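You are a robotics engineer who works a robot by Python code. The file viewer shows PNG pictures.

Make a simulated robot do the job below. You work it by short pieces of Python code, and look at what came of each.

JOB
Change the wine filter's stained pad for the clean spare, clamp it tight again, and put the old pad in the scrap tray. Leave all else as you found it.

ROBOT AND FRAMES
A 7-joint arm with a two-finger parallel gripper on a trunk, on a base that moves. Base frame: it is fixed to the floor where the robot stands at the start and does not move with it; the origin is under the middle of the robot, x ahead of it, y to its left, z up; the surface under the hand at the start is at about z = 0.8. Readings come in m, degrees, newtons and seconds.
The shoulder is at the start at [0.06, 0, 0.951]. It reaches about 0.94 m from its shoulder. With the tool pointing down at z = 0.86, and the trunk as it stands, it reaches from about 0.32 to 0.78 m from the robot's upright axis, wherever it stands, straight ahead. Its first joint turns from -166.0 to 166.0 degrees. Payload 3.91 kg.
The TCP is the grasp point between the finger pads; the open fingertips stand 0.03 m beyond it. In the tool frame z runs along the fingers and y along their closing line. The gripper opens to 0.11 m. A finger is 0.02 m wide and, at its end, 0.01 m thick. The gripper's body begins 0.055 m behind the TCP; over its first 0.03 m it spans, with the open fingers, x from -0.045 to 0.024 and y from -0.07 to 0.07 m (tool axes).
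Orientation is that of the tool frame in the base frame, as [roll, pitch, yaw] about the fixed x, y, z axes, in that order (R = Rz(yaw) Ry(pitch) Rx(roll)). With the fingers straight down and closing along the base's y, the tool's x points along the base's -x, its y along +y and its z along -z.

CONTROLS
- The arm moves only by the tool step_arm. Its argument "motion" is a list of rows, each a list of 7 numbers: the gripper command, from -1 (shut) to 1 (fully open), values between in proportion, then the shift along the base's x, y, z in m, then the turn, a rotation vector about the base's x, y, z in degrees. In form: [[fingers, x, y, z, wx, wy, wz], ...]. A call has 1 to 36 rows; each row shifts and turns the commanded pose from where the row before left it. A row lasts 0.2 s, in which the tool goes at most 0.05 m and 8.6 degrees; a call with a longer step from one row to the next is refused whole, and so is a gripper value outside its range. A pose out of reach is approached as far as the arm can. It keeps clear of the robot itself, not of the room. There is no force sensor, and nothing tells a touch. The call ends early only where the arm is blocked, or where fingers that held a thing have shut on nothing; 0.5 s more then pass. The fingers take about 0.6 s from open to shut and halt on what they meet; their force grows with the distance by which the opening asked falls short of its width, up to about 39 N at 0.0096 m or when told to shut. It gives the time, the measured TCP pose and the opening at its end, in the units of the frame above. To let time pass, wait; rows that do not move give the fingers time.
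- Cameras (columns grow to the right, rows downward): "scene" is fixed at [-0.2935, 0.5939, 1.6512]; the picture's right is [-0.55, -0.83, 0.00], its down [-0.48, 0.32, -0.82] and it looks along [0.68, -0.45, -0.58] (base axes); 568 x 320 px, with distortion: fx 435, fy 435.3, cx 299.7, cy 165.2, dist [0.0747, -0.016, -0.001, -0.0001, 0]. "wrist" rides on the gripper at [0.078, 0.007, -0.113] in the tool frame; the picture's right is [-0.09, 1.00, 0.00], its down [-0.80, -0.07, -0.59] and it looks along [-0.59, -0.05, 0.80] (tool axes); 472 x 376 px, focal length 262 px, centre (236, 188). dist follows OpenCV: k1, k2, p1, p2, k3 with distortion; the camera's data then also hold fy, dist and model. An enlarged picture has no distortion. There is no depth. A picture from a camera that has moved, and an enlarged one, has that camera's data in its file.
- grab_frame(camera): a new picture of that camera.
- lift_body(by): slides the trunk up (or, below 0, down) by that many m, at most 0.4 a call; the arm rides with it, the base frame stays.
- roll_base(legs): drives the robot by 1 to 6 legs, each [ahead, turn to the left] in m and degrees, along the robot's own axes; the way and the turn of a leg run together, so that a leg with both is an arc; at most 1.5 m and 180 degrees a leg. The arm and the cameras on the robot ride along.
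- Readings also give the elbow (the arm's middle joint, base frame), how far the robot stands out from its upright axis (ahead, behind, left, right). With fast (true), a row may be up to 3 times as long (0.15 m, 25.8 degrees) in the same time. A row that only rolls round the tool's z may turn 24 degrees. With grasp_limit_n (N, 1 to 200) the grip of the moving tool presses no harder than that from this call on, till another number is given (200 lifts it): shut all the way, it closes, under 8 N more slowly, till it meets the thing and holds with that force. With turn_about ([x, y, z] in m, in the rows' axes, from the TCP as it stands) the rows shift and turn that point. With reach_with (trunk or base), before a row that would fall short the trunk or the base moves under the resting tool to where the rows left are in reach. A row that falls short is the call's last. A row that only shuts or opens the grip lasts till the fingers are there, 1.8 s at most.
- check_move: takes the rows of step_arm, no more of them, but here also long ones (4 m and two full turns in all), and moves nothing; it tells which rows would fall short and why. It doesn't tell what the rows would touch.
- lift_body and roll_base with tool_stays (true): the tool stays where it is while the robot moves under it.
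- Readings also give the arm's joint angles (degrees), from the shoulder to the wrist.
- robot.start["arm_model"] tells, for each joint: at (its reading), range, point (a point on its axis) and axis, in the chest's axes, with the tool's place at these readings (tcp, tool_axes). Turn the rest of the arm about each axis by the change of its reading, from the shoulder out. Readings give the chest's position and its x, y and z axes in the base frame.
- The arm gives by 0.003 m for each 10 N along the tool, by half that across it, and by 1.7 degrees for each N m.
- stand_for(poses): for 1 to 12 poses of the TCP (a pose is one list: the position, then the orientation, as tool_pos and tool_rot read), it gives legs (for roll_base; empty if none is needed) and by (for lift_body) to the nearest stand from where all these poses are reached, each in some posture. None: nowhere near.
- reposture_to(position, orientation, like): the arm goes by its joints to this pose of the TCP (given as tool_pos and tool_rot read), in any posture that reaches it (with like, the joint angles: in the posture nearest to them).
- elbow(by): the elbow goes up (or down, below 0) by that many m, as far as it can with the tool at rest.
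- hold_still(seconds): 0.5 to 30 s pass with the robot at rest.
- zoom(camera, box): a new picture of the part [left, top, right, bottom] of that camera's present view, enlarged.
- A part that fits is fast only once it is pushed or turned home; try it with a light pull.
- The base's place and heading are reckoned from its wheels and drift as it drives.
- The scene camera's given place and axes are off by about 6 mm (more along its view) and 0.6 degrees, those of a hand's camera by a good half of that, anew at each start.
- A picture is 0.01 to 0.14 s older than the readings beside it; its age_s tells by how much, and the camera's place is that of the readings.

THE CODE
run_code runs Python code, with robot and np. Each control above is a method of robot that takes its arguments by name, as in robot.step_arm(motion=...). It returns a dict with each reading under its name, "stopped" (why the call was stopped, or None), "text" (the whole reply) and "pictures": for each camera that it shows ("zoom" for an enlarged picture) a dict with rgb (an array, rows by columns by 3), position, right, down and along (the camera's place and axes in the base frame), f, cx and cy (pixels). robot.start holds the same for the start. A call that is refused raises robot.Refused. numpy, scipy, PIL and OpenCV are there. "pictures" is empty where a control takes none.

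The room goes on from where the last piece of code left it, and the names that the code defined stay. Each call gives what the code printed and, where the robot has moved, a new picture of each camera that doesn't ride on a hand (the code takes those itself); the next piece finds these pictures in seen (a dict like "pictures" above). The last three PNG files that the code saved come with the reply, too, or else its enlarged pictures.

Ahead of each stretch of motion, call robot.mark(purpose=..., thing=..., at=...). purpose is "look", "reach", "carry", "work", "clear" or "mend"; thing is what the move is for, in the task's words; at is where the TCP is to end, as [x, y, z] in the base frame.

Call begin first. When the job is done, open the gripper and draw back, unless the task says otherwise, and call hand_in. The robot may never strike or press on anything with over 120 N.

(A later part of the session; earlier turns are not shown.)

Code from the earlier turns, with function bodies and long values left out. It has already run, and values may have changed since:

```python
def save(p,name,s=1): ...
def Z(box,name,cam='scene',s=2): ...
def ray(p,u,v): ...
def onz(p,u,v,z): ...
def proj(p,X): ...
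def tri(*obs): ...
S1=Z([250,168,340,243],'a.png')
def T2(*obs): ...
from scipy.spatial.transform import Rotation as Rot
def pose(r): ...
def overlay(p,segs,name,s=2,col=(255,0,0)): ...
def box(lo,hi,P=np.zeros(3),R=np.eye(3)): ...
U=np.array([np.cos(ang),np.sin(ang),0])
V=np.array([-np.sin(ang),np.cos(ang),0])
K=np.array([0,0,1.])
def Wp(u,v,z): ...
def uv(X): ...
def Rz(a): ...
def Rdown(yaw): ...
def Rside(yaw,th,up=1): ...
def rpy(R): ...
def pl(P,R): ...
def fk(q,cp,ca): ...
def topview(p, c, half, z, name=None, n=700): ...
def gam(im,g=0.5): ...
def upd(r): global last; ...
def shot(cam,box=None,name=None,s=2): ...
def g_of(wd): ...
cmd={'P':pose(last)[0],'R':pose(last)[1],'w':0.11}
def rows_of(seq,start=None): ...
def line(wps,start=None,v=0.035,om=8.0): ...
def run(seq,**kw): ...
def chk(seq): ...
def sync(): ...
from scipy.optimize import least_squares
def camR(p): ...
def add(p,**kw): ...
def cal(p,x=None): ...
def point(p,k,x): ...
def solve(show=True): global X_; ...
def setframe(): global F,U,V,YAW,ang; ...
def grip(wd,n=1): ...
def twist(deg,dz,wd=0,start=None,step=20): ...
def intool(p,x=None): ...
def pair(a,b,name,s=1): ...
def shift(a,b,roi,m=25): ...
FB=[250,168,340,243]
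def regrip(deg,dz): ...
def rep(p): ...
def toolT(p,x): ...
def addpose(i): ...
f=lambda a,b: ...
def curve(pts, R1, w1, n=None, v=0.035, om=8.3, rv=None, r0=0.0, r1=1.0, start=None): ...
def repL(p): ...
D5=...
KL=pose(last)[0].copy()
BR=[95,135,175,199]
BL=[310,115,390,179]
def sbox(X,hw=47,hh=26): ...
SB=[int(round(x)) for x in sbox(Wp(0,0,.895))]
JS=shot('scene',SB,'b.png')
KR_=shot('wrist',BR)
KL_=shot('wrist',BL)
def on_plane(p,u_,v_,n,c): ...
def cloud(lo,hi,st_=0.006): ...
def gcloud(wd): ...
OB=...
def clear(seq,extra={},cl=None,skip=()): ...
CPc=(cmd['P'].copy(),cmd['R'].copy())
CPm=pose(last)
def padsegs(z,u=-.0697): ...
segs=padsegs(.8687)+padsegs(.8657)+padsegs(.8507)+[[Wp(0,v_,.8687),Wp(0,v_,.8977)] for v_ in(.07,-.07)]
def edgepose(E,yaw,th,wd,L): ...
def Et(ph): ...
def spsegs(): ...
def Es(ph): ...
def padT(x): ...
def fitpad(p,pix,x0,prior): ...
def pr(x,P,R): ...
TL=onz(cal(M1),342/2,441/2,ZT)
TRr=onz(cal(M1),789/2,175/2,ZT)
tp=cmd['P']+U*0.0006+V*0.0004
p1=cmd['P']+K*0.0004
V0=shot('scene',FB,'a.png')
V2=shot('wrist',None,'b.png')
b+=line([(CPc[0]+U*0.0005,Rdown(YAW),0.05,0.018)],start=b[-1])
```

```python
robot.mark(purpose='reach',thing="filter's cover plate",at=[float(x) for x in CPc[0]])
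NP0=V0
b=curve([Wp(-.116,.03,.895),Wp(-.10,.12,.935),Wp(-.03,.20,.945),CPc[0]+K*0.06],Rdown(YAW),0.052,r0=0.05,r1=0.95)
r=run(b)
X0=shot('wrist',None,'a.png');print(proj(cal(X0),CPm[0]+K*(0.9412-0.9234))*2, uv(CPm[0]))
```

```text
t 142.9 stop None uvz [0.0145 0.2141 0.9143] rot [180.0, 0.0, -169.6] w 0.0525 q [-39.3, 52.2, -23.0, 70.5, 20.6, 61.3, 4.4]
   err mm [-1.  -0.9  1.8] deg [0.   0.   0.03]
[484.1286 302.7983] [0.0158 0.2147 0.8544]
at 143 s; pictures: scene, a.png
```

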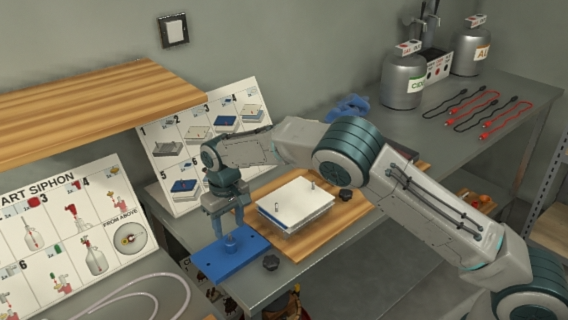

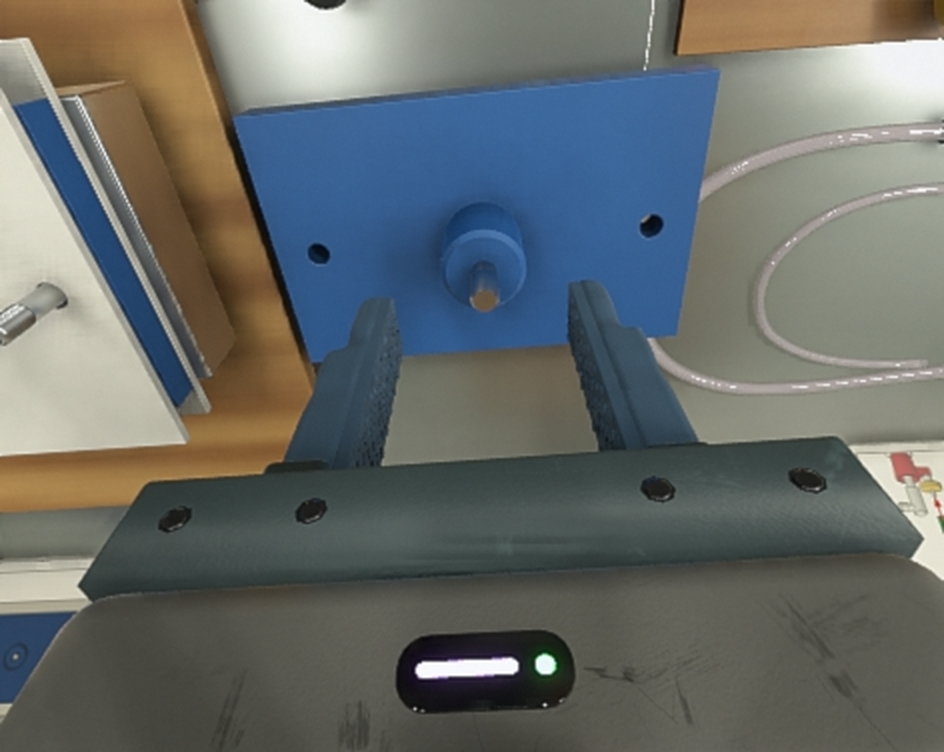

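```python
r=run(line([(CPc[0],Rdown(YAW-0.15),0.046,0.018)]))
r=run(grip(0))
X0=shot('wrist',None,'a.png');XR=shot('wrist',BR);XL=shot('wrist',BL);pair(XR,XL,'c.png',2)
print(shift(KR_,XR,(185,110,305,220),40),shift(KL_,XL,(180,120,300,230),40))
```

```text
t 144.2 stop None uvz [0.0152 0.2144 0.8538] rot [-179.9, -0.1, -169.6] w 0.0463 q [-38.5, 57.2, -21.2, 71.0, 21.5, 55.7, 4.0]
   err mm [-0.3 -0.5  1.3] deg [-0.12  0.08  0.18]
t 144.8 stop None uvz [0.0153 0.2144 0.8538] rot [-179.9, -0.1, -170.0] w 0.0313 q [-38.5, 57.2, -21.2, 71.0, 21.5, 55.8, 4.2]
   err mm [-0.2 -0.6  1.3] deg [-0.12  0.08 -0.22]
[ 0.5612 -6.1365  0.9944] [ 0.6892 -4.1822  0.9977]
at 145 s; pictures: scene, a.png, c.png
```

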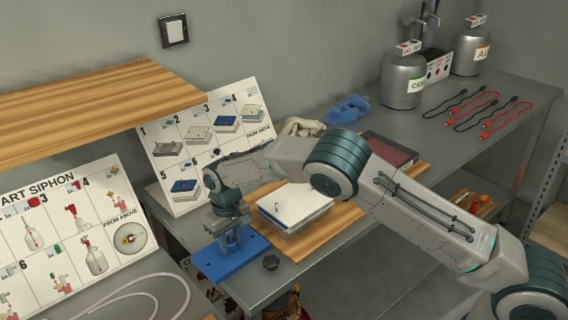

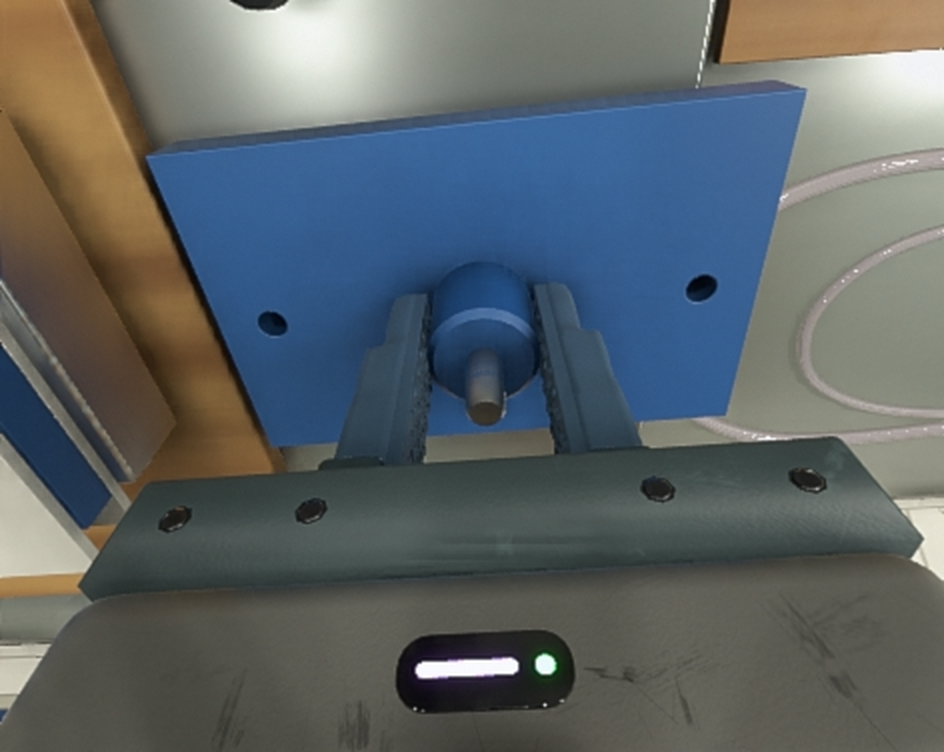

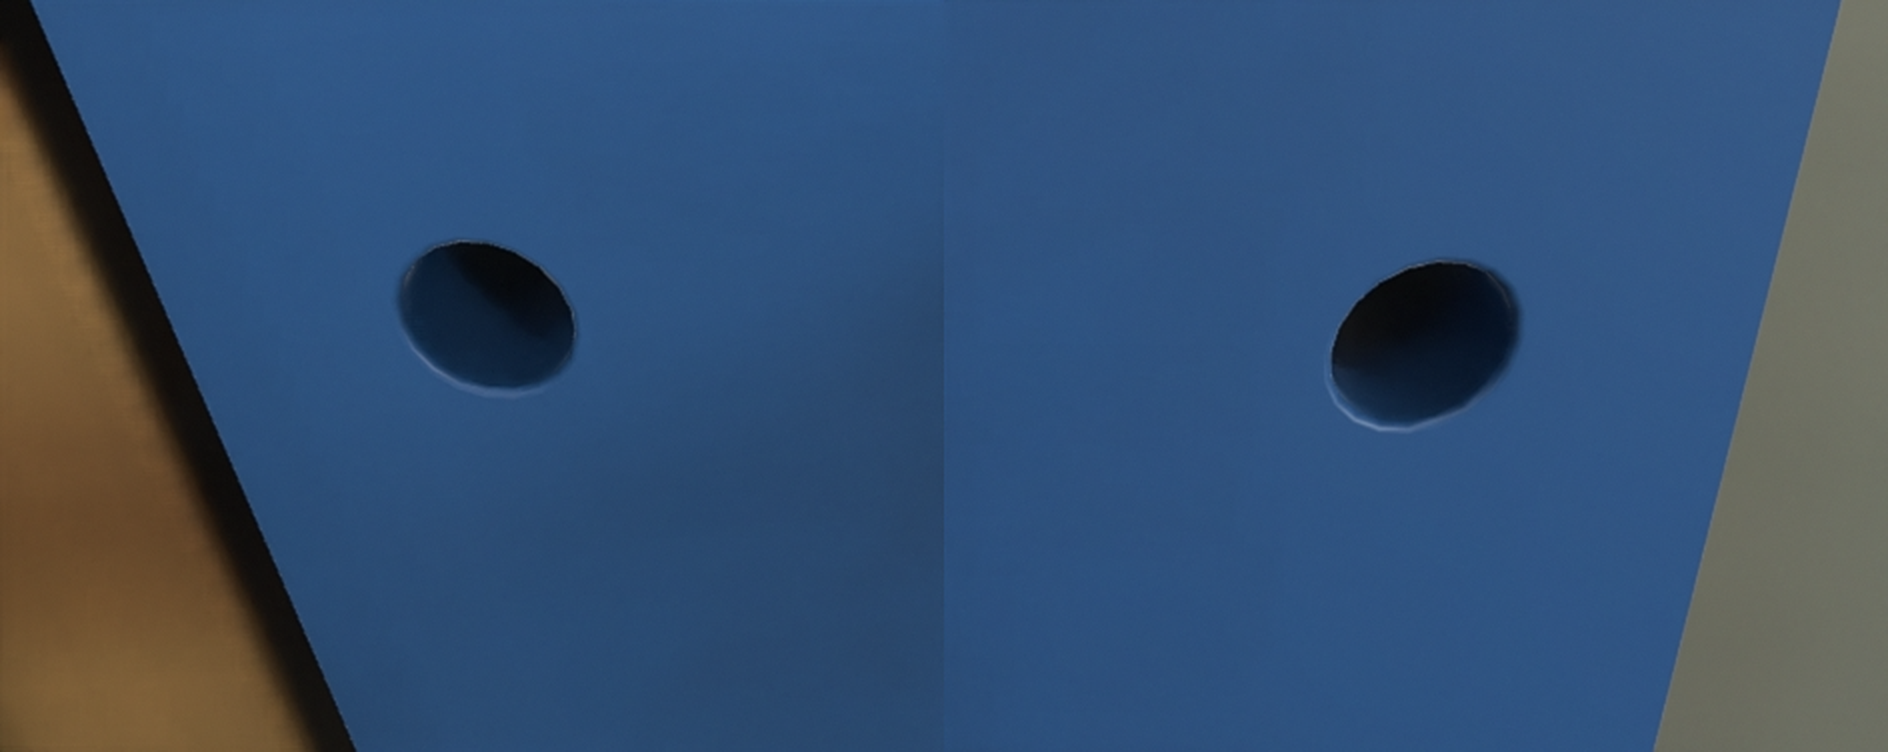

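```python
robot.mark(purpose='carry',thing="filter's cover plate",at=[float(x) for x in Wp(0,0,.9232)])
a=line([(cmd['P']+K*0.014,cmd['R'],0,0.008)])
s=a+curve([Wp(.015,.213,.915),Wp(.012,.18,.962),Wp(.002,.03,.972),Wp(.0008,0,.962)],Rdown(YAW-0.05),0,v=0.03,start=a[-1])
s+=line([(Wp(.0008,0,.955),s[-1][1],0,0.004)],start=s[-1])
clear(s,{'pad':([-.07,-.088,.865],[.07,.088,.869])},cl=cloud([-.055,-.088,.036],[.055,.088,.0545]),skip=('cover','boss'))
r=run(s)
Y0=shot('scene',[248,160,342,226],'a.png');Y1=shot('wrist',[90,0,390,100],'b.png');XR=shot('wrist',BR);XL=shot('wrist',BL)
print(shift(KR_,XR,(185,110,305,220),40),shift(KL_,XL,(180,120,300,230),40))
```

```text
{'table': 5.0, 'board': 5.8, 'filter': 30.0, 'lowpad': 38.0, 'studL': 2.5, 'studR': 2.5, 'kL': 28.2, 'pad': 31.5}
t 148.6 stop None uvz [ 0.0033 -0.0015  0.9572] rot [-179.9, -0.1, -169.9] w 0.0309 q [-22.5, 43.7, -25.2, 79.8, 19.5, 61.0, -16.0]
   err mm [ 2.5 -1.5  2.2] deg [-0.12  0.08 -0.22]
[ 0.2702 -6.453   0.9948] [ 0.7201 -4.2108  0.9935]
at 149 s; pictures: scene, a.png, b.png
```

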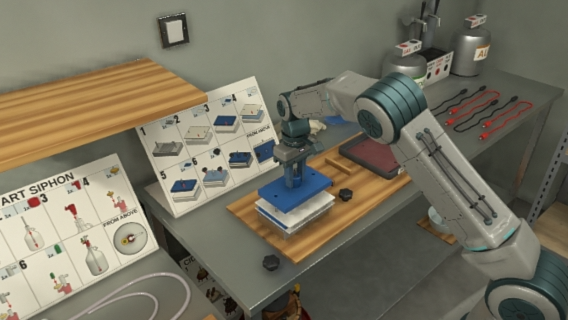

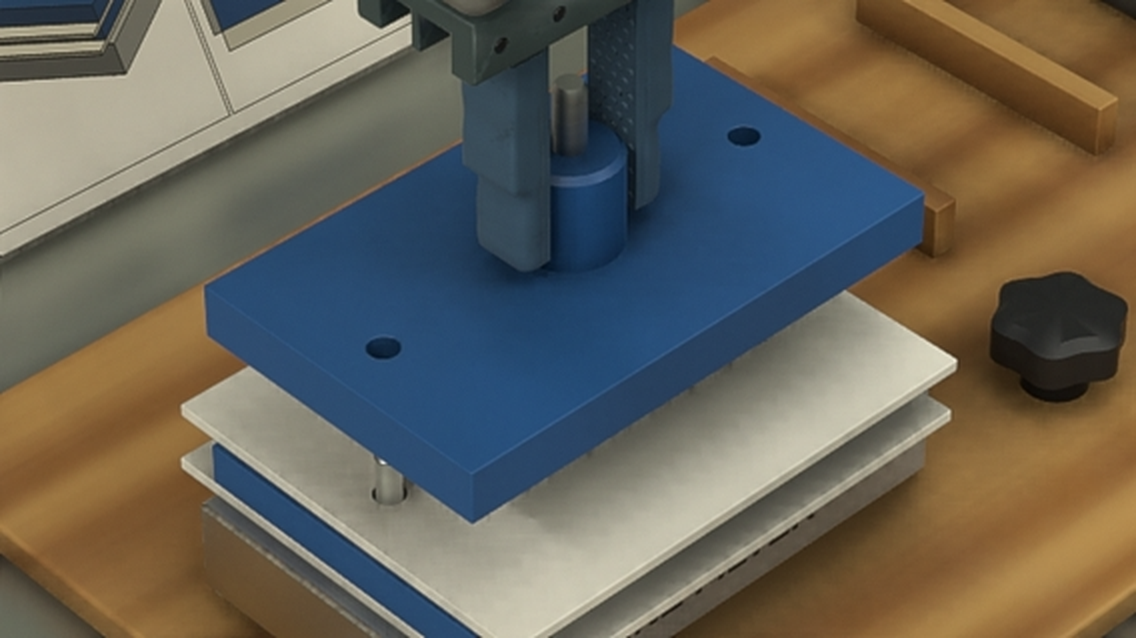

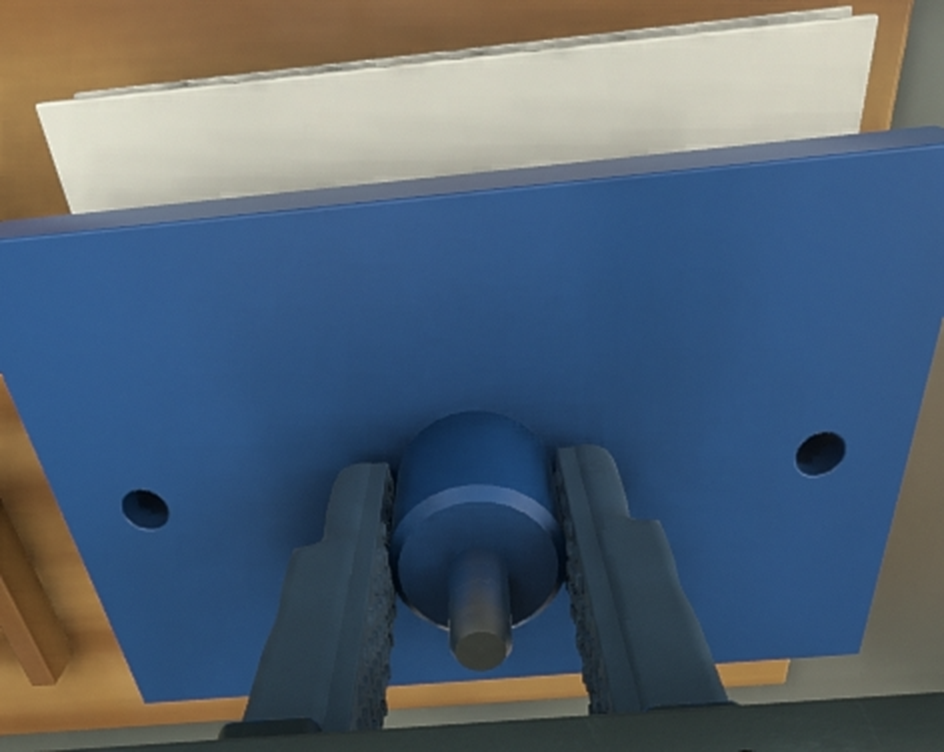

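```python
PNR=onz(cal(NP0),910/2,250/2,.869);PNL=onz(cal(NP0),523/2,503/2,.869);print(uv(PNR),uv(PNL))
def fitcover(Ys,hl,hr,Yw,pr_,pl_,hR=(487,318),hL=(482,346),world=None):
    A,B=(PNR,PNL) if world is None else world
    P,R=Yw['tool'];cs=cal(Ys);cw=intool(Yw)
    def T(x): return P+x[:3],Rot.from_rotvec(x[3:6]).as_matrix()@R
    def holes(x):
        P2,R2=T(x);return [P2+R2@onz(intool(p),q[0]/2,q[1]/2,x[6]) for p,q in ((XL,hL),(XR,hR))]
    def res(x):
        P2,R2=T(x);H=holes(x)
        return np.r_[(proj(cs,H[0])-np.array(hl)/2)/.4,(proj(cs,H[1])-np.array(hr)/2)/.4,(proj(cw,R2.T@(A-P2))-np.array(pr_)/2)/.8,(proj(cw,R2.T@(B-P2))-np.array(pl_)/2)/.8,x[:3]/.0008,x[3:6]/.002,(np.linalg.norm(H[0]-H[1])-.1401)/.0002]
    s=least_squares(res,[0]*6+[.036],x_scale=.001);H=holes(s.x)
    print('tool',uv(T(s.x)[0]),'zt',s.x[6],'L',(uv(H[0])-uv(TL))*1000,'R',(uv(H[1])-uv(TRr))*1000,np.round(s.fun,1))
fitcover(Y0,(383,347.5),(743.5,136),Y1,(36,105),(878,17))
```

```text
[-0.0695 -0.0885  0.869 ] [-0.0694  0.086   0.869 ]
tool [ 0.0021 -0.0014  0.9571] zt 0.036264243310134316 L [ 1.5582 -0.8554 22.9368] R [ 1.9571 -0.8727 23.1893] [ 0.5  0.7  0.6  0.3  1.1 -0.8 -1.8 -1.9 -1.5 -0.2 -0.2 -0.1  0.3  0.9
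 -0.3]
at 149 s; pictures: none, as the robot has not moved
```

```python
r=run(line([(cmd['P']-U*0.0013+V*0.0004-K*0.0025,cmd['R'],0,0.002)]))
Y2=shot('scene',[248,160,342,226],'a.png');Y3=shot('wrist',[90,0,390,100]);
def trk(a,b,q,h=14): 
    x,y=int(q[0]/2),int(q[1]/2);s_=shift(a,b,(max(0,x-h),max(0,y-h),x+h,y+h));return np.array(q)+2*s_[:2]
hl=trk(Y0,Y2,(383,347.5));hr=trk(Y0,Y2,(743.5,136));a_=trk(Y1,Y3,(36,105));b_=trk(Y1,Y3,(878,17),6);print(hl,hr,a_,b_)
fitcover(Y2,hl,hr,Y3,a_,b_);save(Y3,'b.png',2)
```

```text
t 149.2 stop None uvz [0.     0.0001 0.953 ] rot [-179.9, -0.1, -169.9] w 0.0309 q [-22.7, 43.6, -25.1, 80.6, 19.6, 60.2, -16.0]
   err mm [ 0.5 -0.3  0.5] deg [-0.12  0.08 -0.22]
[385.6754 364.9683] [746.3223 152.5704] [ 28.     123.0543] [874.67    34.7528]
tool [-0.0007  0.0001  0.9534] zt 0.03628619431763091 L [-1.1828  0.6566 19.2444] R [-0.8349  0.619  19.5047] [ 0.7  0.9  0.8  0.2  0.5 -0.9 -1.6 -1.8 -0.8 -0.1  0.5 -0.1  0.4  0.7
 -0.2]
at 149 s; pictures: scene, a.png, b.png
```

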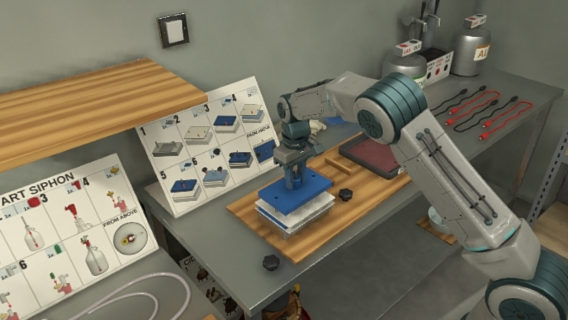

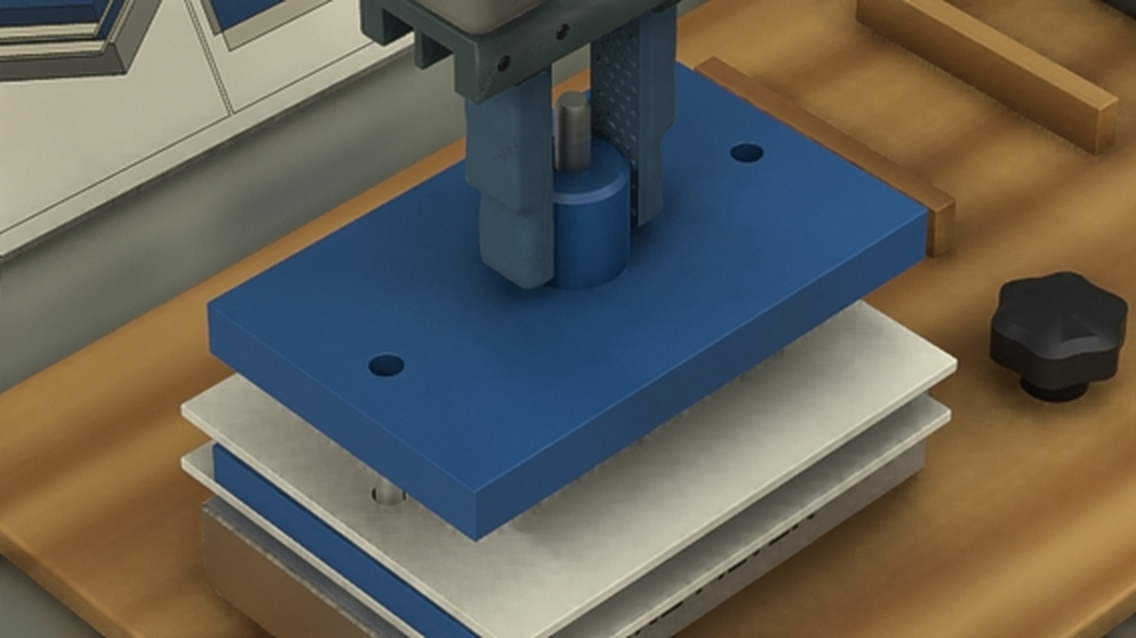

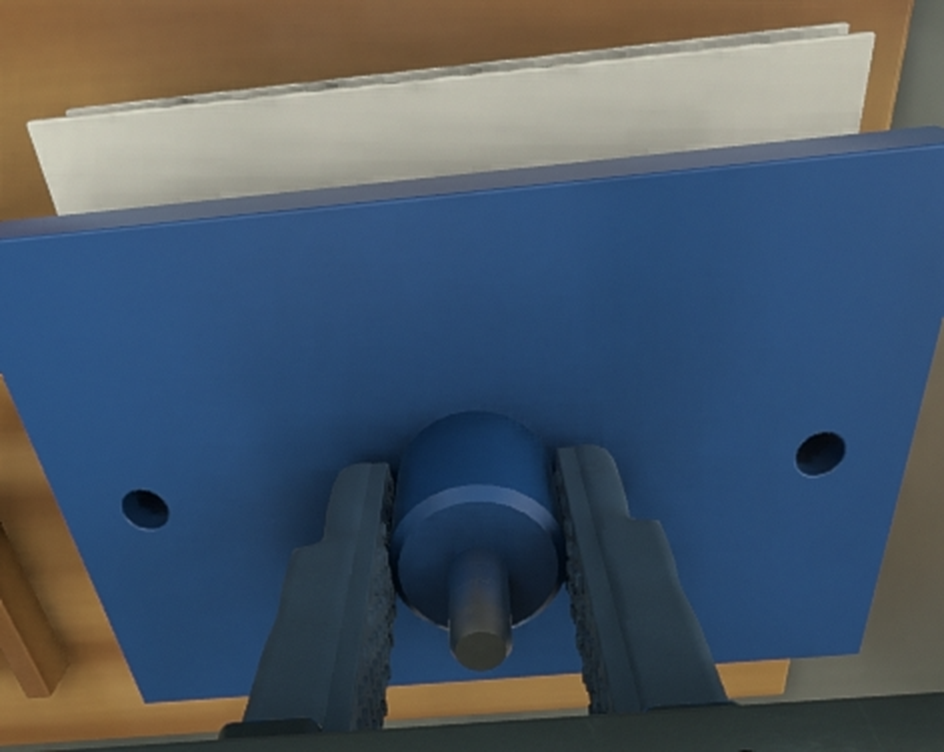

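```python
p1=cmd['P']+U*0.0008-V*0.0005
r=run(line([(p1-K*0.0004,cmd['R'],0,0.002),(p1-K*0.006,cmd['R'],0,0.0015)]))
Y2=shot('scene',[248,160,342,226],'a.png');Y3=shot('wrist',[90,0,390,100]);
hl=trk(Y0,Y2,(383,347.5));hr=trk(Y0,Y2,(743.5,136));a_=trk(Y1,Y3,(36,105),7);b_=trk(Y1,Y3,(878,17),6);print(hl,hr,a_,b_)
fitcover(Y2,hl,hr,Y3,a_,b_);save(Y3,'b.png',2)
print(shift(KR_,shot('wrist',BR),(185,110,305,220),40),shift(KL_,shot('wrist',BL),(180,120,300,230),40))
```

```text
t 150.4 stop None uvz [ 0.0021 -0.0008  0.9484] rot [-179.9, -0.1, -169.9] w 0.0309 q [-22.5, 44.1, -24.9, 80.4, 19.7, 59.9, -16.0]
   err mm [ 1.8 -0.7  1.9] deg [-0.12  0.08 -0.22]
[383.1007 374.8861] [742.9743 162.3896] [ 15.9356 116.132 ] [889.1713  24.2525]
tool [ 0.0011 -0.0004  0.9486] zt 0.03628482819728742 L [ 0.6045  0.1589 14.4385] R [ 0.9233  0.1224 14.6673] [ 0.8  0.8  0.6  0.4  1.1 -1.  -1.7 -1.8 -1.3  0.3  0.2  0.   0.2  0.6
 -0.2]
[ 0.3312 -6.4571  0.9958] [ 0.5572 -4.2526  0.9972]
at 150 s; pictures: scene, a.png, b.png
```

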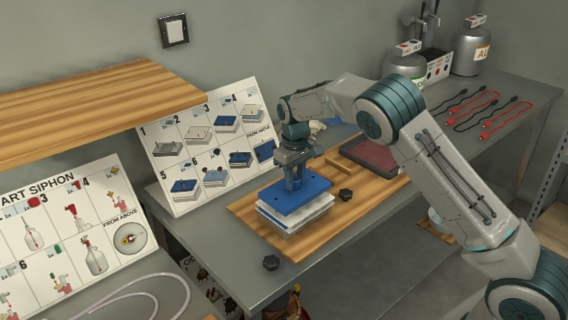

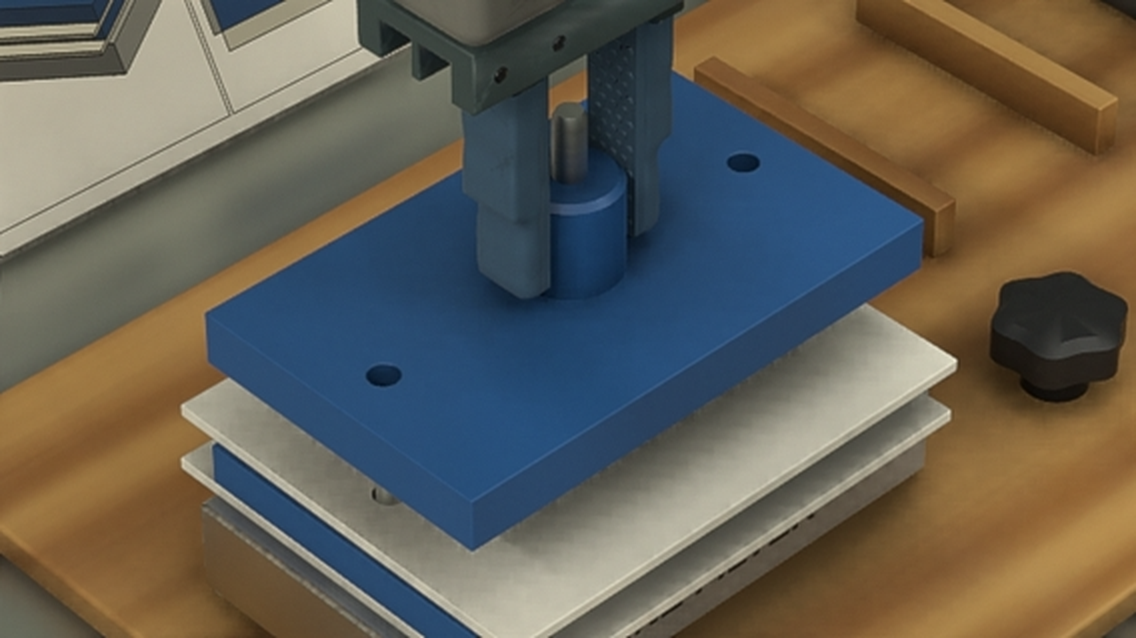

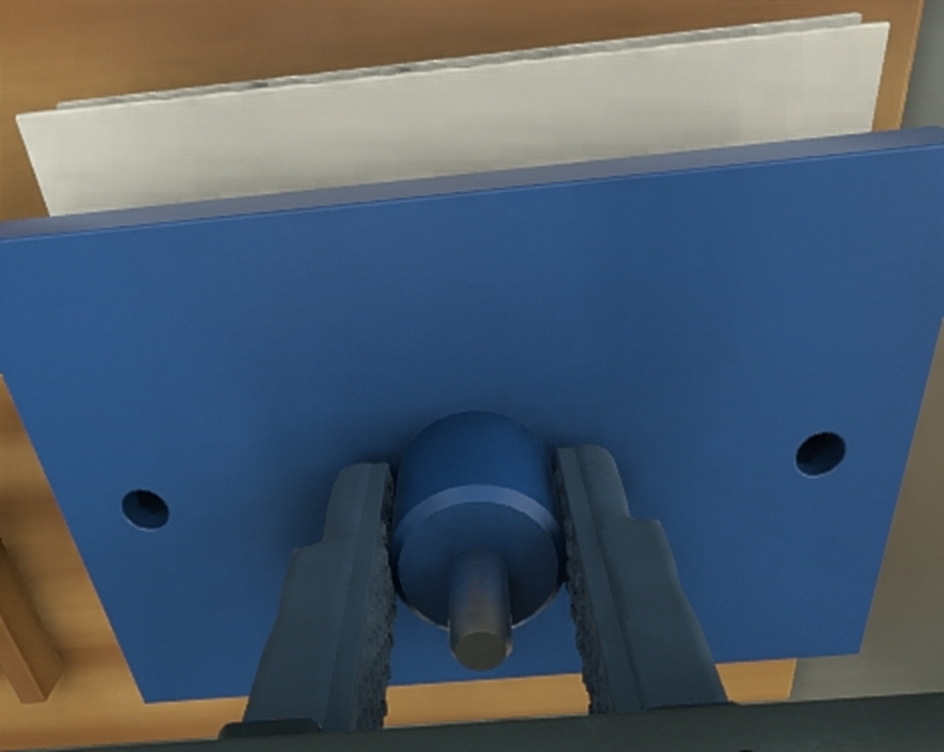

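```python
p1=cmd['P']-U*0.0003;p1[2]=0.921
r=run(line([(p1,cmd['R'],0,0.0045)]))
Y4=shot('scene',SB,'a.png');XR2=shot('wrist',BR);XL2=shot('wrist',BL);pair(XR2,XL2,'b.png',2)
print(shift(JS,Y4,(470,130,510,165)),shift(JS,Y4,(55,190,90,215)))
```

```text
t 152.0 stop None uvz [ 0.001  -0.0006  0.9237] rot [-179.9, -0.1, -169.9] w 0.0309 q [-22.1, 45.8, -24.0, 81.8, 20.3, 56.8, -16.6]
   err mm [ 1.  -0.5  2.7] deg [-0.12  0.08 -0.22]
[ 1.0955 -0.7908  0.8106] [ 7.5445 -4.2173  0.875 ]
at 152 s; pictures: scene, a.png, b.png
```

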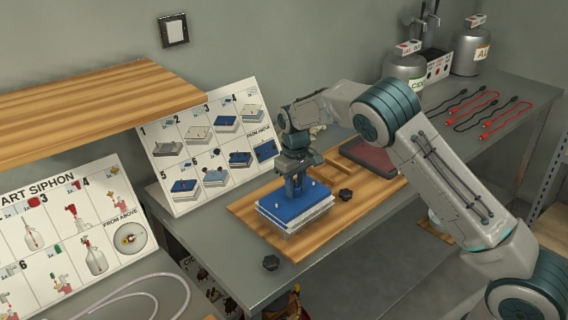

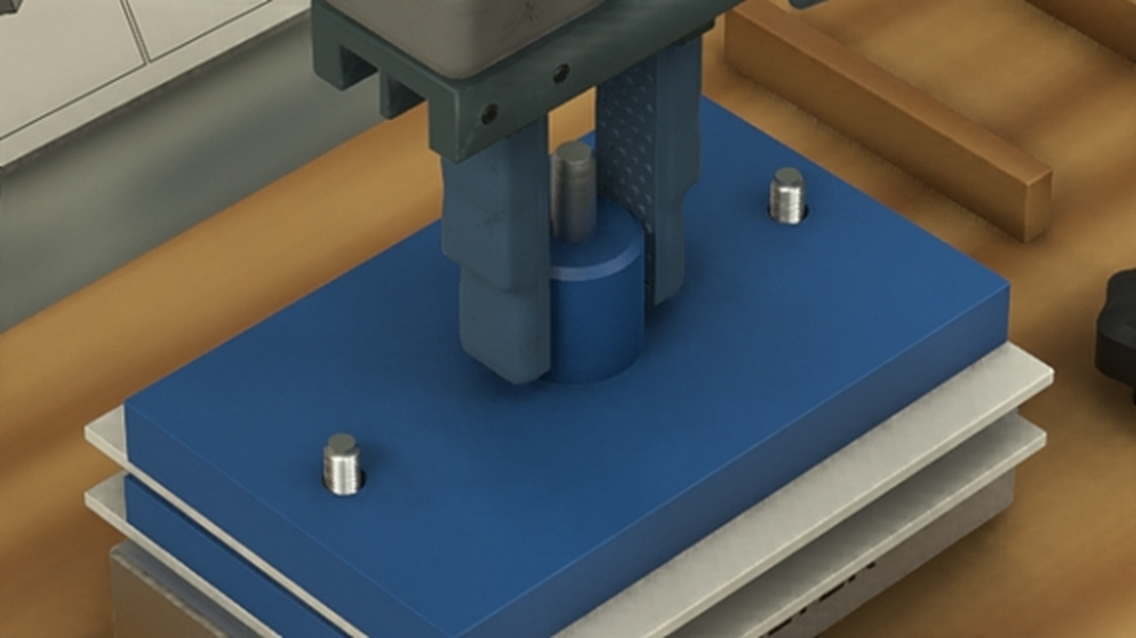

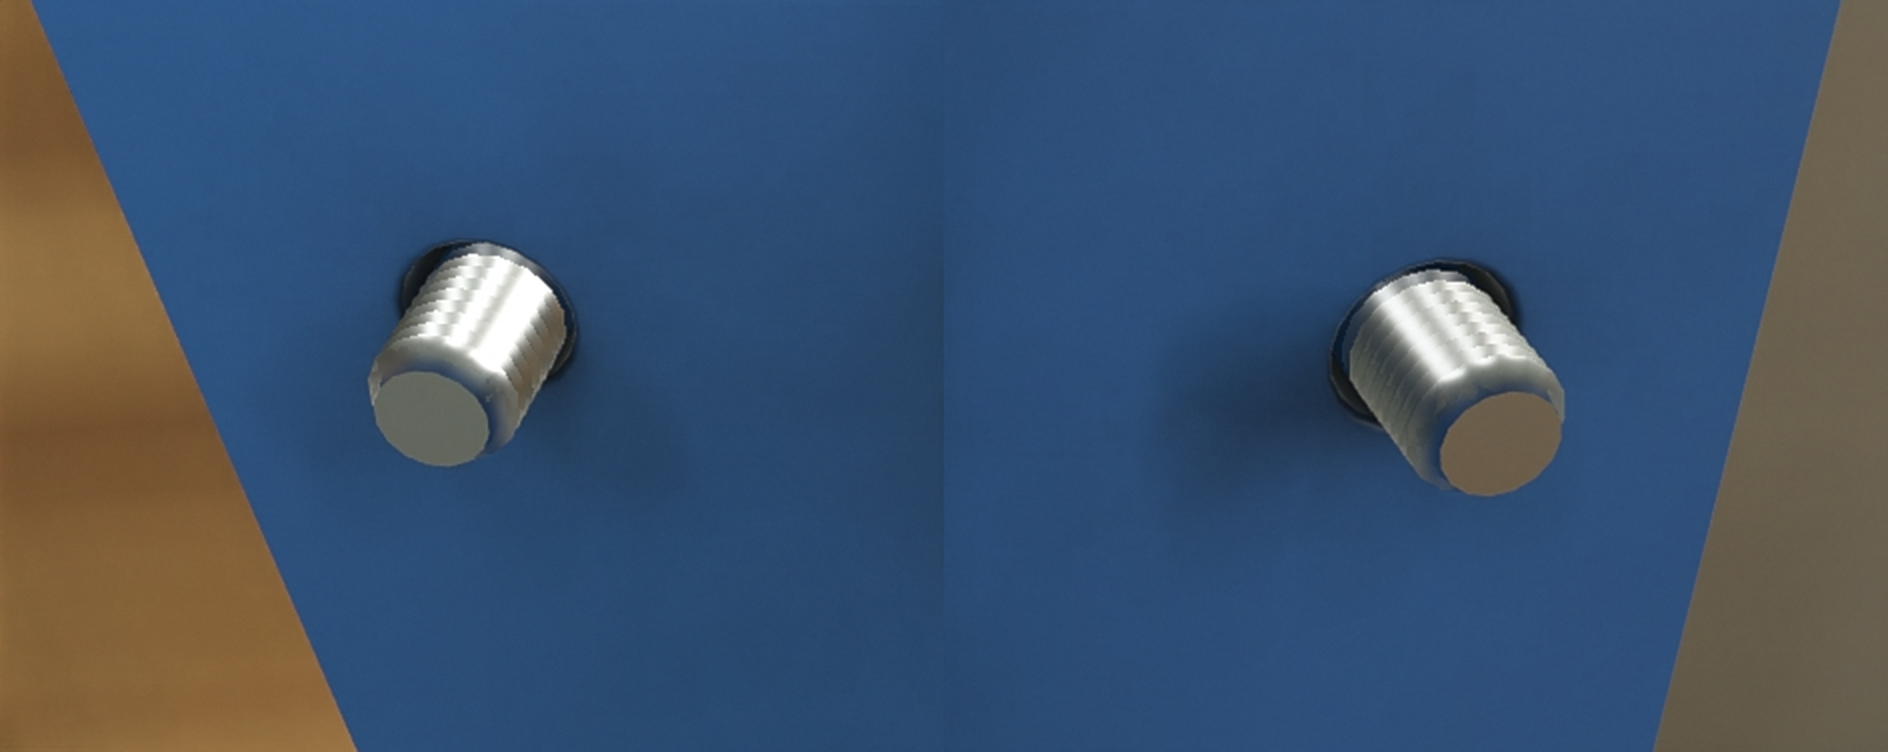

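```python
robot.mark(purpose='clear',thing="filter's cover plate",at=[float(x) for x in Wp(-.04,0,.95)])
r=run([(cmd['P']+K*0.001,cmd['R'],0.056)])
robot.mark(purpose='reach',thing='left clamp knob',at=[float(x) for x in KL])
OB2={'pad':([-.07,-.088,.865],[.07,.088,.869]),'cov':([-.055,-.088,.869],[.055,.088,.887]),'bos':([-.016,-.016,.887],[.016,.016,.92]),'spout':([-.005,-.005,.887],[.005,.005,.942])}
OB.pop('cover');OB.pop('boss');OB.update(OB2)
s=curve([Wp(-.02,0,.945),Wp(-.06,.015,.95),Wp(-.09,.12,.93),KL+K*0.04],Rdown(YAW),0.056)
clear(s);r=run(s)
Z0=shot('wrist',[150,70,330,214],'a.png')
```

```text
t 152.6 stop None uvz [ 0.0004 -0.0008  0.9237] rot [-180.0, -0.1, -169.9] w 0.0562 q [-22.0, 45.7, -24.0, 81.9, 20.3, 56.8, -16.6]
   err mm [ 0.4 -0.7  1.7] deg [-0.02  0.1  -0.22]
{'board': 36.3, 'filter': 32.3, 'lowpad': 37.3, 'studL': 29.2, 'studR': 29.1, 'kL': 18.8, 'pad': 24.9, 'cov': 20.6, 'bos': 11.2, 'spout': 22.9}
t 155.2 stop None uvz [-0.0896  0.1706  0.8786] rot [-179.9, -0.1, -169.9] w 0.0562 q [-42.0, 40.8, -22.5, 100.3, 21.3, 43.2, -1.1]
   err mm [ 0.9 -0.4  2.2] deg [-0.12  0.08 -0.27]
at 155 s; pictures: scene, a.png
```

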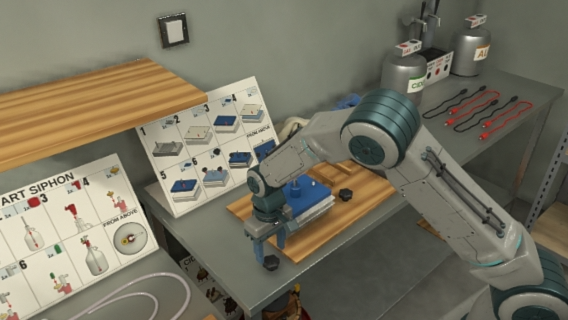

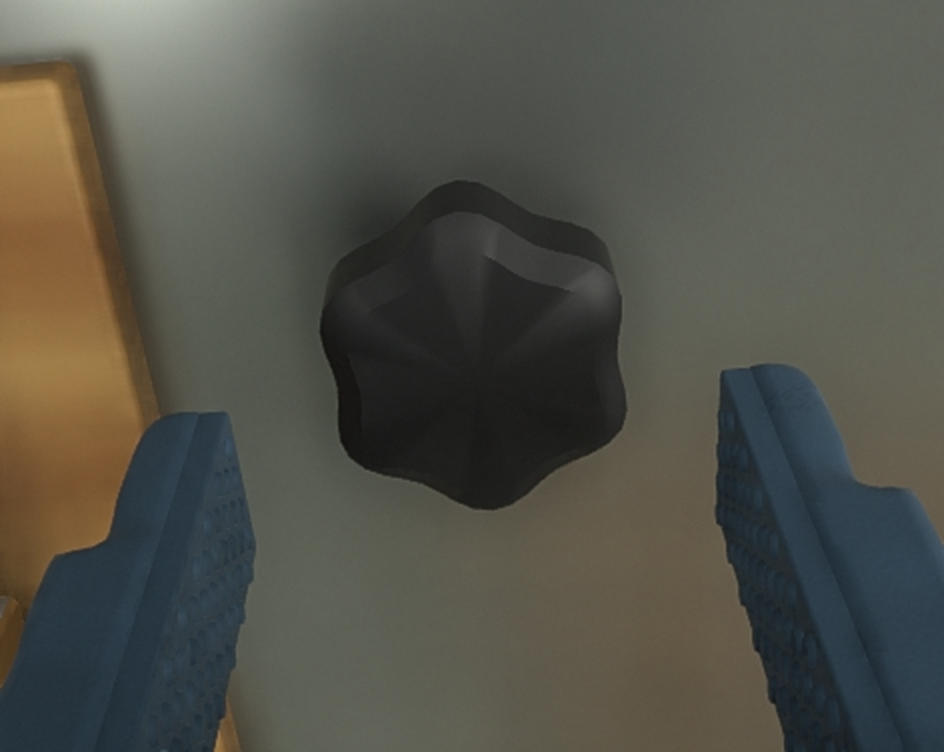

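```python
kc=onz(cal(Z0),478/2,375/2,.8272);print(uv(kc),uv(KL))
tp=(kc+KL)/2-U*0.0005+V*0.0003;tp[2]=0.835
r=run(line([(tp,cmd['R'],0.05,0.016)]))
KB=[150,100,330,244]
Z1=shot('wrist',KB,'a.png')
```

```text
[-0.0909  0.1709  0.8272] [-0.0905  0.171   0.8364]
t 156.4 stop None uvz [-0.089   0.1721  0.8392] rot [179.9, 0.2, -169.8] w 0.0491 q [-40.2, 44.8, -20.0, 100.5, 23.1, 38.4, -2.6]
   err mm [2.2 0.9 4.2] deg [ 0.13 -0.18 -0.17]
at 156 s; pictures: scene, a.png
```

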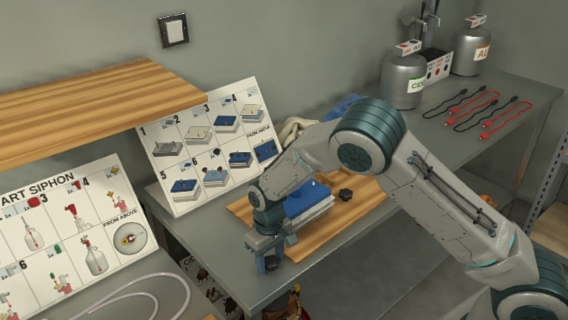

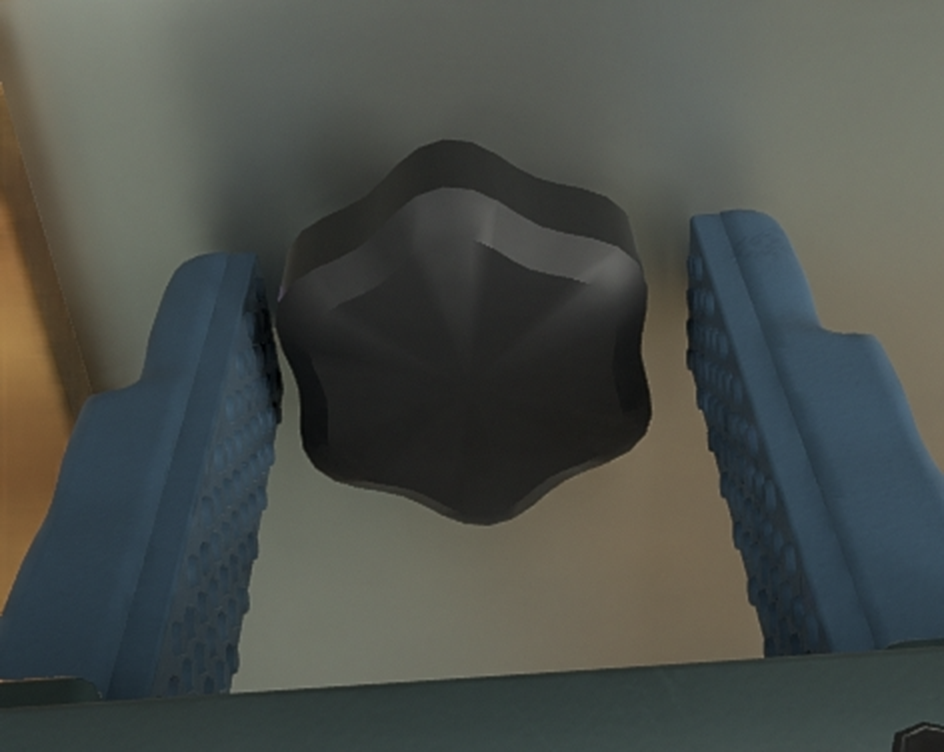

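```python
print(onz(intool(Z1),466/2,376/2,0.012))
p1=cmd['P']-U*0.0007-V*0.0008-K*0.0008
r=run([(p1,cmd['R'],0.045),(p1,cmd['R'],0)])
Z1=shot('wrist',KB);save({'rgb':gam(Z1['rgb'],.6)},'a.png',2)
```

```text
[ 0.0016 -0.0016  0.012 ]
t 157.4 stop None uvz [-0.0897  0.1705  0.8365] rot [179.9, 0.2, -169.8] w 0.0401 q [-40.2, 44.7, -20.0, 100.9, 23.1, 38.2, -2.7]
   err mm [2.2 0.1 2.3] deg [ 0.13 -0.18 -0.17]
at 157 s; pictures: scene, a.png
```

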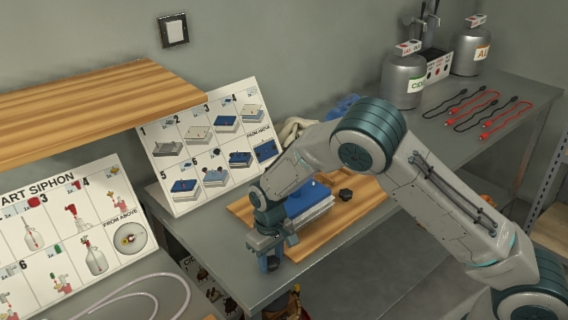

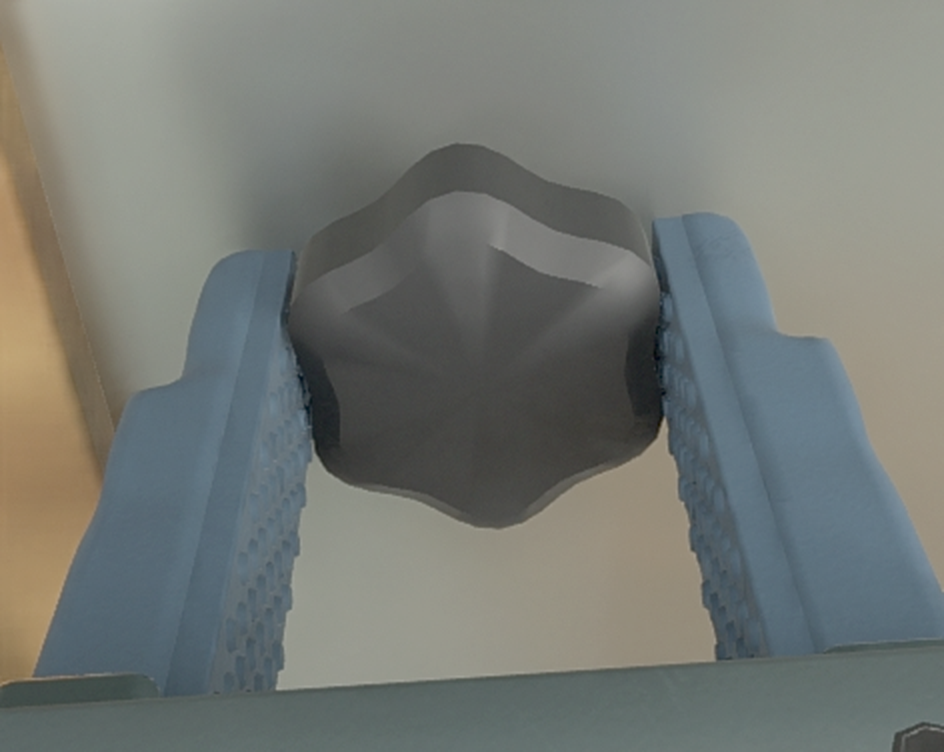

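```python
for z_ in (.0095,.0108): print(onz(intool(Z1),478/2,379/2,z_))
ko=np.array([0.002,-0.0003,0])
Rk=Rdown(YAW+120);tp=TL-Rk@ko;tp[2]=0.9365
robot.mark(purpose='carry',thing='left clamp knob',at=[float(x) for x in tp-K*0.007])
a=line([(cmd['P']+K*0.02,cmd['R'],0,0.012)])
s=a+curve([Wp(-.088,.168,.915),Wp(-.05,.125,.952),tp+K*0.012],Rk,0,start=a[-1],r0=0.1)
s+=line([(tp,Rk,0,0.004)],start=s[-1])
clear(s,skip=('kL',));r=run(s)
Z2=shot('scene',FB,'a.png');Z3=shot('wrist',None,'b.png');Z4=shot('wrist',[130,0,380,200],'c.png')
print(shift(S1,Z2,(190,105,218,150)))
```

```text
[ 0.0027 -0.0002  0.0095]
[ 0.0019 -0.0003  0.0108]
{'table': 14.2, 'board': 39.0, 'studL': 8.5, 'pad': 37.5, 'cov': 19.5}
t 162.2 stop None uvz [-0.0003  0.0712  0.9365] rot [179.7, -0.1, -49.8] w 0.0401 q [-11.8, 42.6, 3.4, 81.1, -2.9, 56.7, -114.0]
   err mm [0.9 0.  0. ] deg [-0.27  0.16 -0.17]
[  5.236  -14.268    0.7848]
at 162 s; pictures: scene, a.png, b.png, c.png
```

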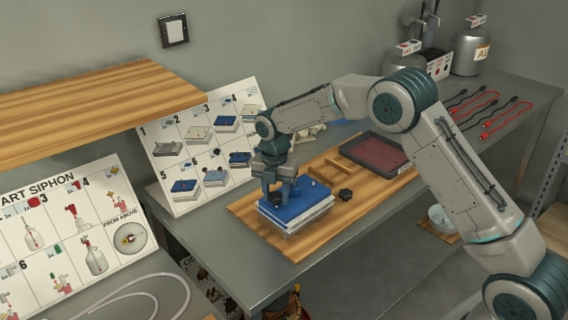

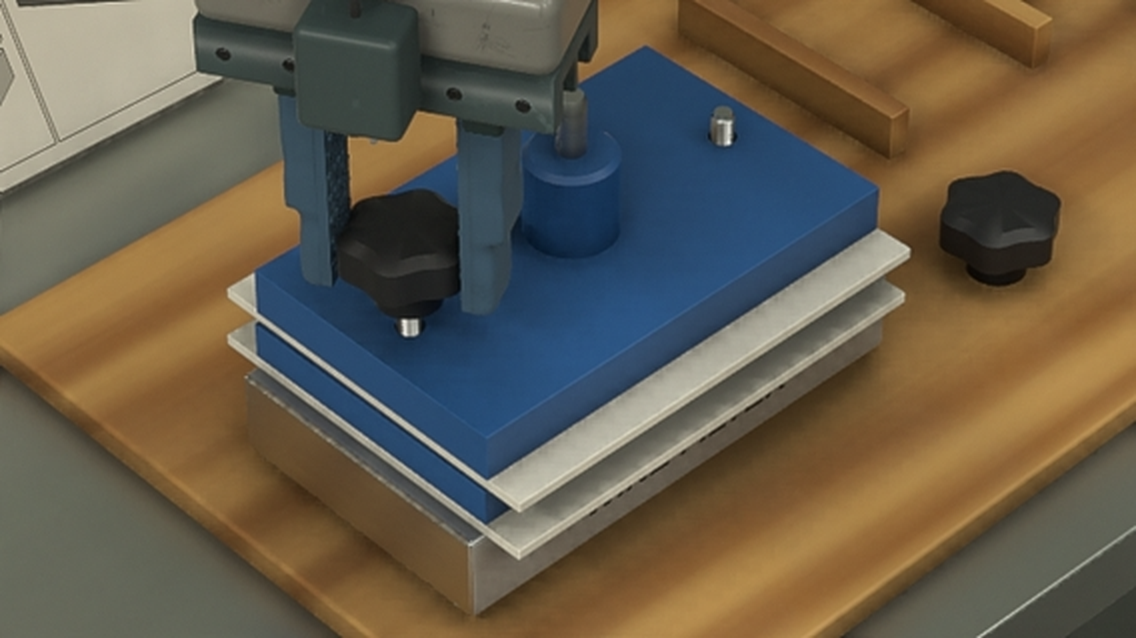

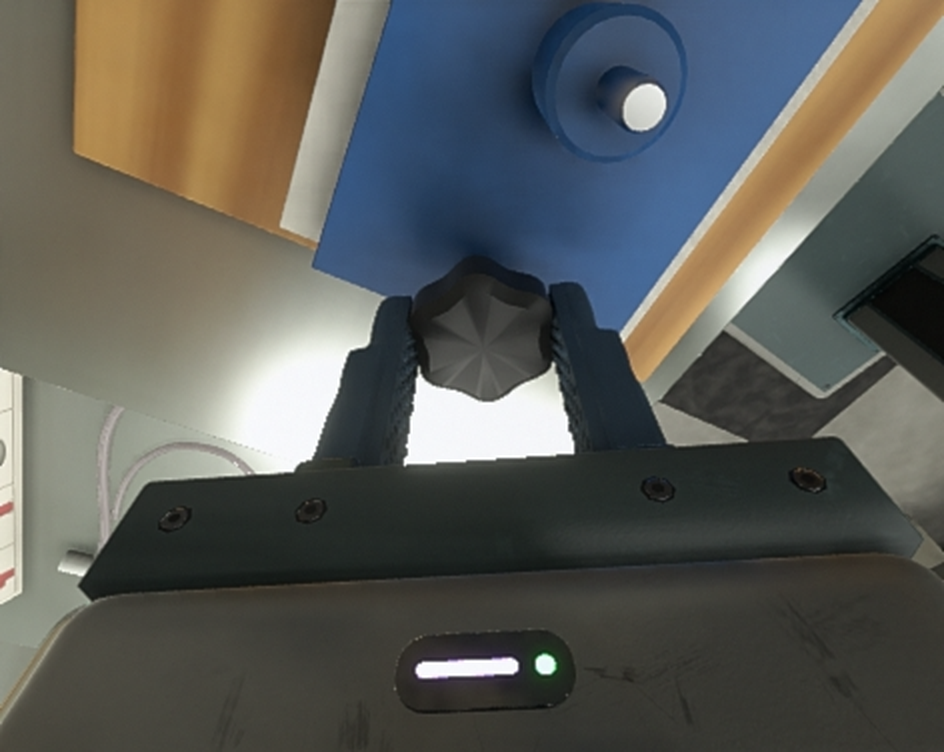

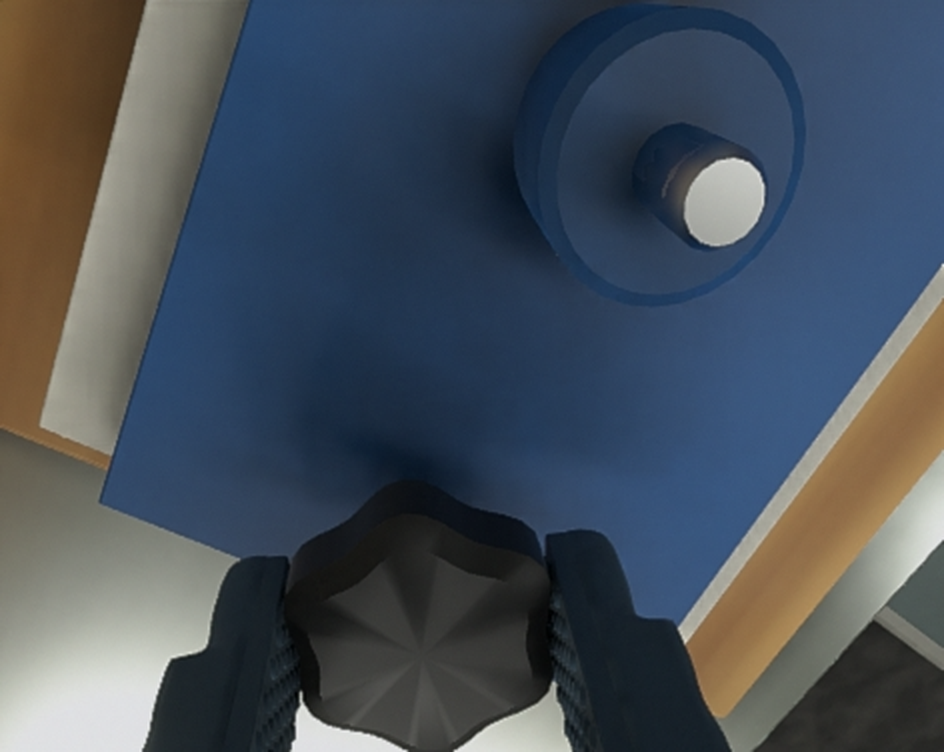

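```python
def dark(p): 
    g=p['rgb'].astype(np.float32);return {'rgb':np.clip(np.stack([g[...,0]*2,np.clip(g[...,2]-g[...,0],0,25),np.clip(g[...,2]-g[...,0],0,25)],-1),0,255)}
for roi in [(178,105,228,160),(180,125,226,170),(185,102,225,135)]: print(shift(dark(S1),dark(Z2),roi),shift(S1,Z2,roi), shift(dark(S1),dark(D5),roi))
def fitknob(Zs,sh,side,Zw,kpix,wobs,sobs):
    P,R=Zw['tool'];T_=TL if side=='L' else TRr;top=T_.copy();top[2]=.9144
    cs=cal(Zs);ks=proj(cal(S1),top)+np.array(sh)
    def T(x): return P+x[:3],Rot.from_rotvec(x[3:6]).as_matrix()@R
    def res(x):
        P2,R2=T(x);o=[(proj(cs,P2+R2@x[6:])-ks)/.4,(proj(intool(Zw),x[6:])-np.array(kpix)/2)/.8]
        for p,Xw,q in wobs: o.append((proj(intool(p),R2.T@(Xw-P2))-np.array(q)/2)/1.0)
        for k,q in sobs.items(): o.append((proj(cs,point({'tool':(P2,R2)},k,X_))-np.array(q)/2)/.6)
        return np.r_[np.concatenate(o),x[:3]/.0008,x[3:6]/.002]
    s=least_squares(res,[0]*6+[0,0,.01],x_scale=.001);P2,R2=T(s.x)
    print('tool',uv(P2),'knob in tool',s.x[6:],'knob-home mm',(uv(P2+R2@s.x[6:])-uv(top))*1000,np.round(s.fun,1));return s.x[6:]
dV=-V*0.0004
ko=fitknob(Z2,shift(dark(S1),dark(Z2),(178,105,228,160))[:2],'L',Z4,(422,657),[(Z4,point(None,'spout',X_)+dV,(725,202)),(Z4,point(None,'c_fl',X_)+dV,(100,503)),(Z3,X_['b_fl'],(74,152))],dict(g_m0=(222,52),g_m2=(454,94),g_m3=(522,106)))
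a=np.hstack([S1['rgb'][80:190,150:260],D5['rgb'][80:190,150:260],Z2['rgb'][80:190,150:260]]);save({'rgb':gam(a,.6)},'a.png',5)
```

```text
[  1.2234 -13.658    0.3387] [  1.2861 -14.3053   0.6372] [ 2.513  -7.0607  0.5549]
[ -0.6384 -13.8148   0.8019] [ -0.1124 -14.1118   0.7294] [ 0.0577 -7.5217  0.8375]
[  6.1871 -10.031    0.3241] [  4.5467 -13.1381   0.6907] [ 5.1388 -4.9409  0.6704]
tool [-0.0007  0.0709  0.9368] knob in tool [0.0007 0.0006 0.0106] knob-home mm [-0.9827  0.3702 11.7872] [-2.7 -0.5  2.6 -0.9 -0.7  0.3 -0.9 -0.3  0.8  1.6  0.8  1.4  0.1 -0.1
  0.6 -0.2 -0.5 -0.4  0.4  0.3  0.7  0.5]
at 162 s; pictures: a.png
```

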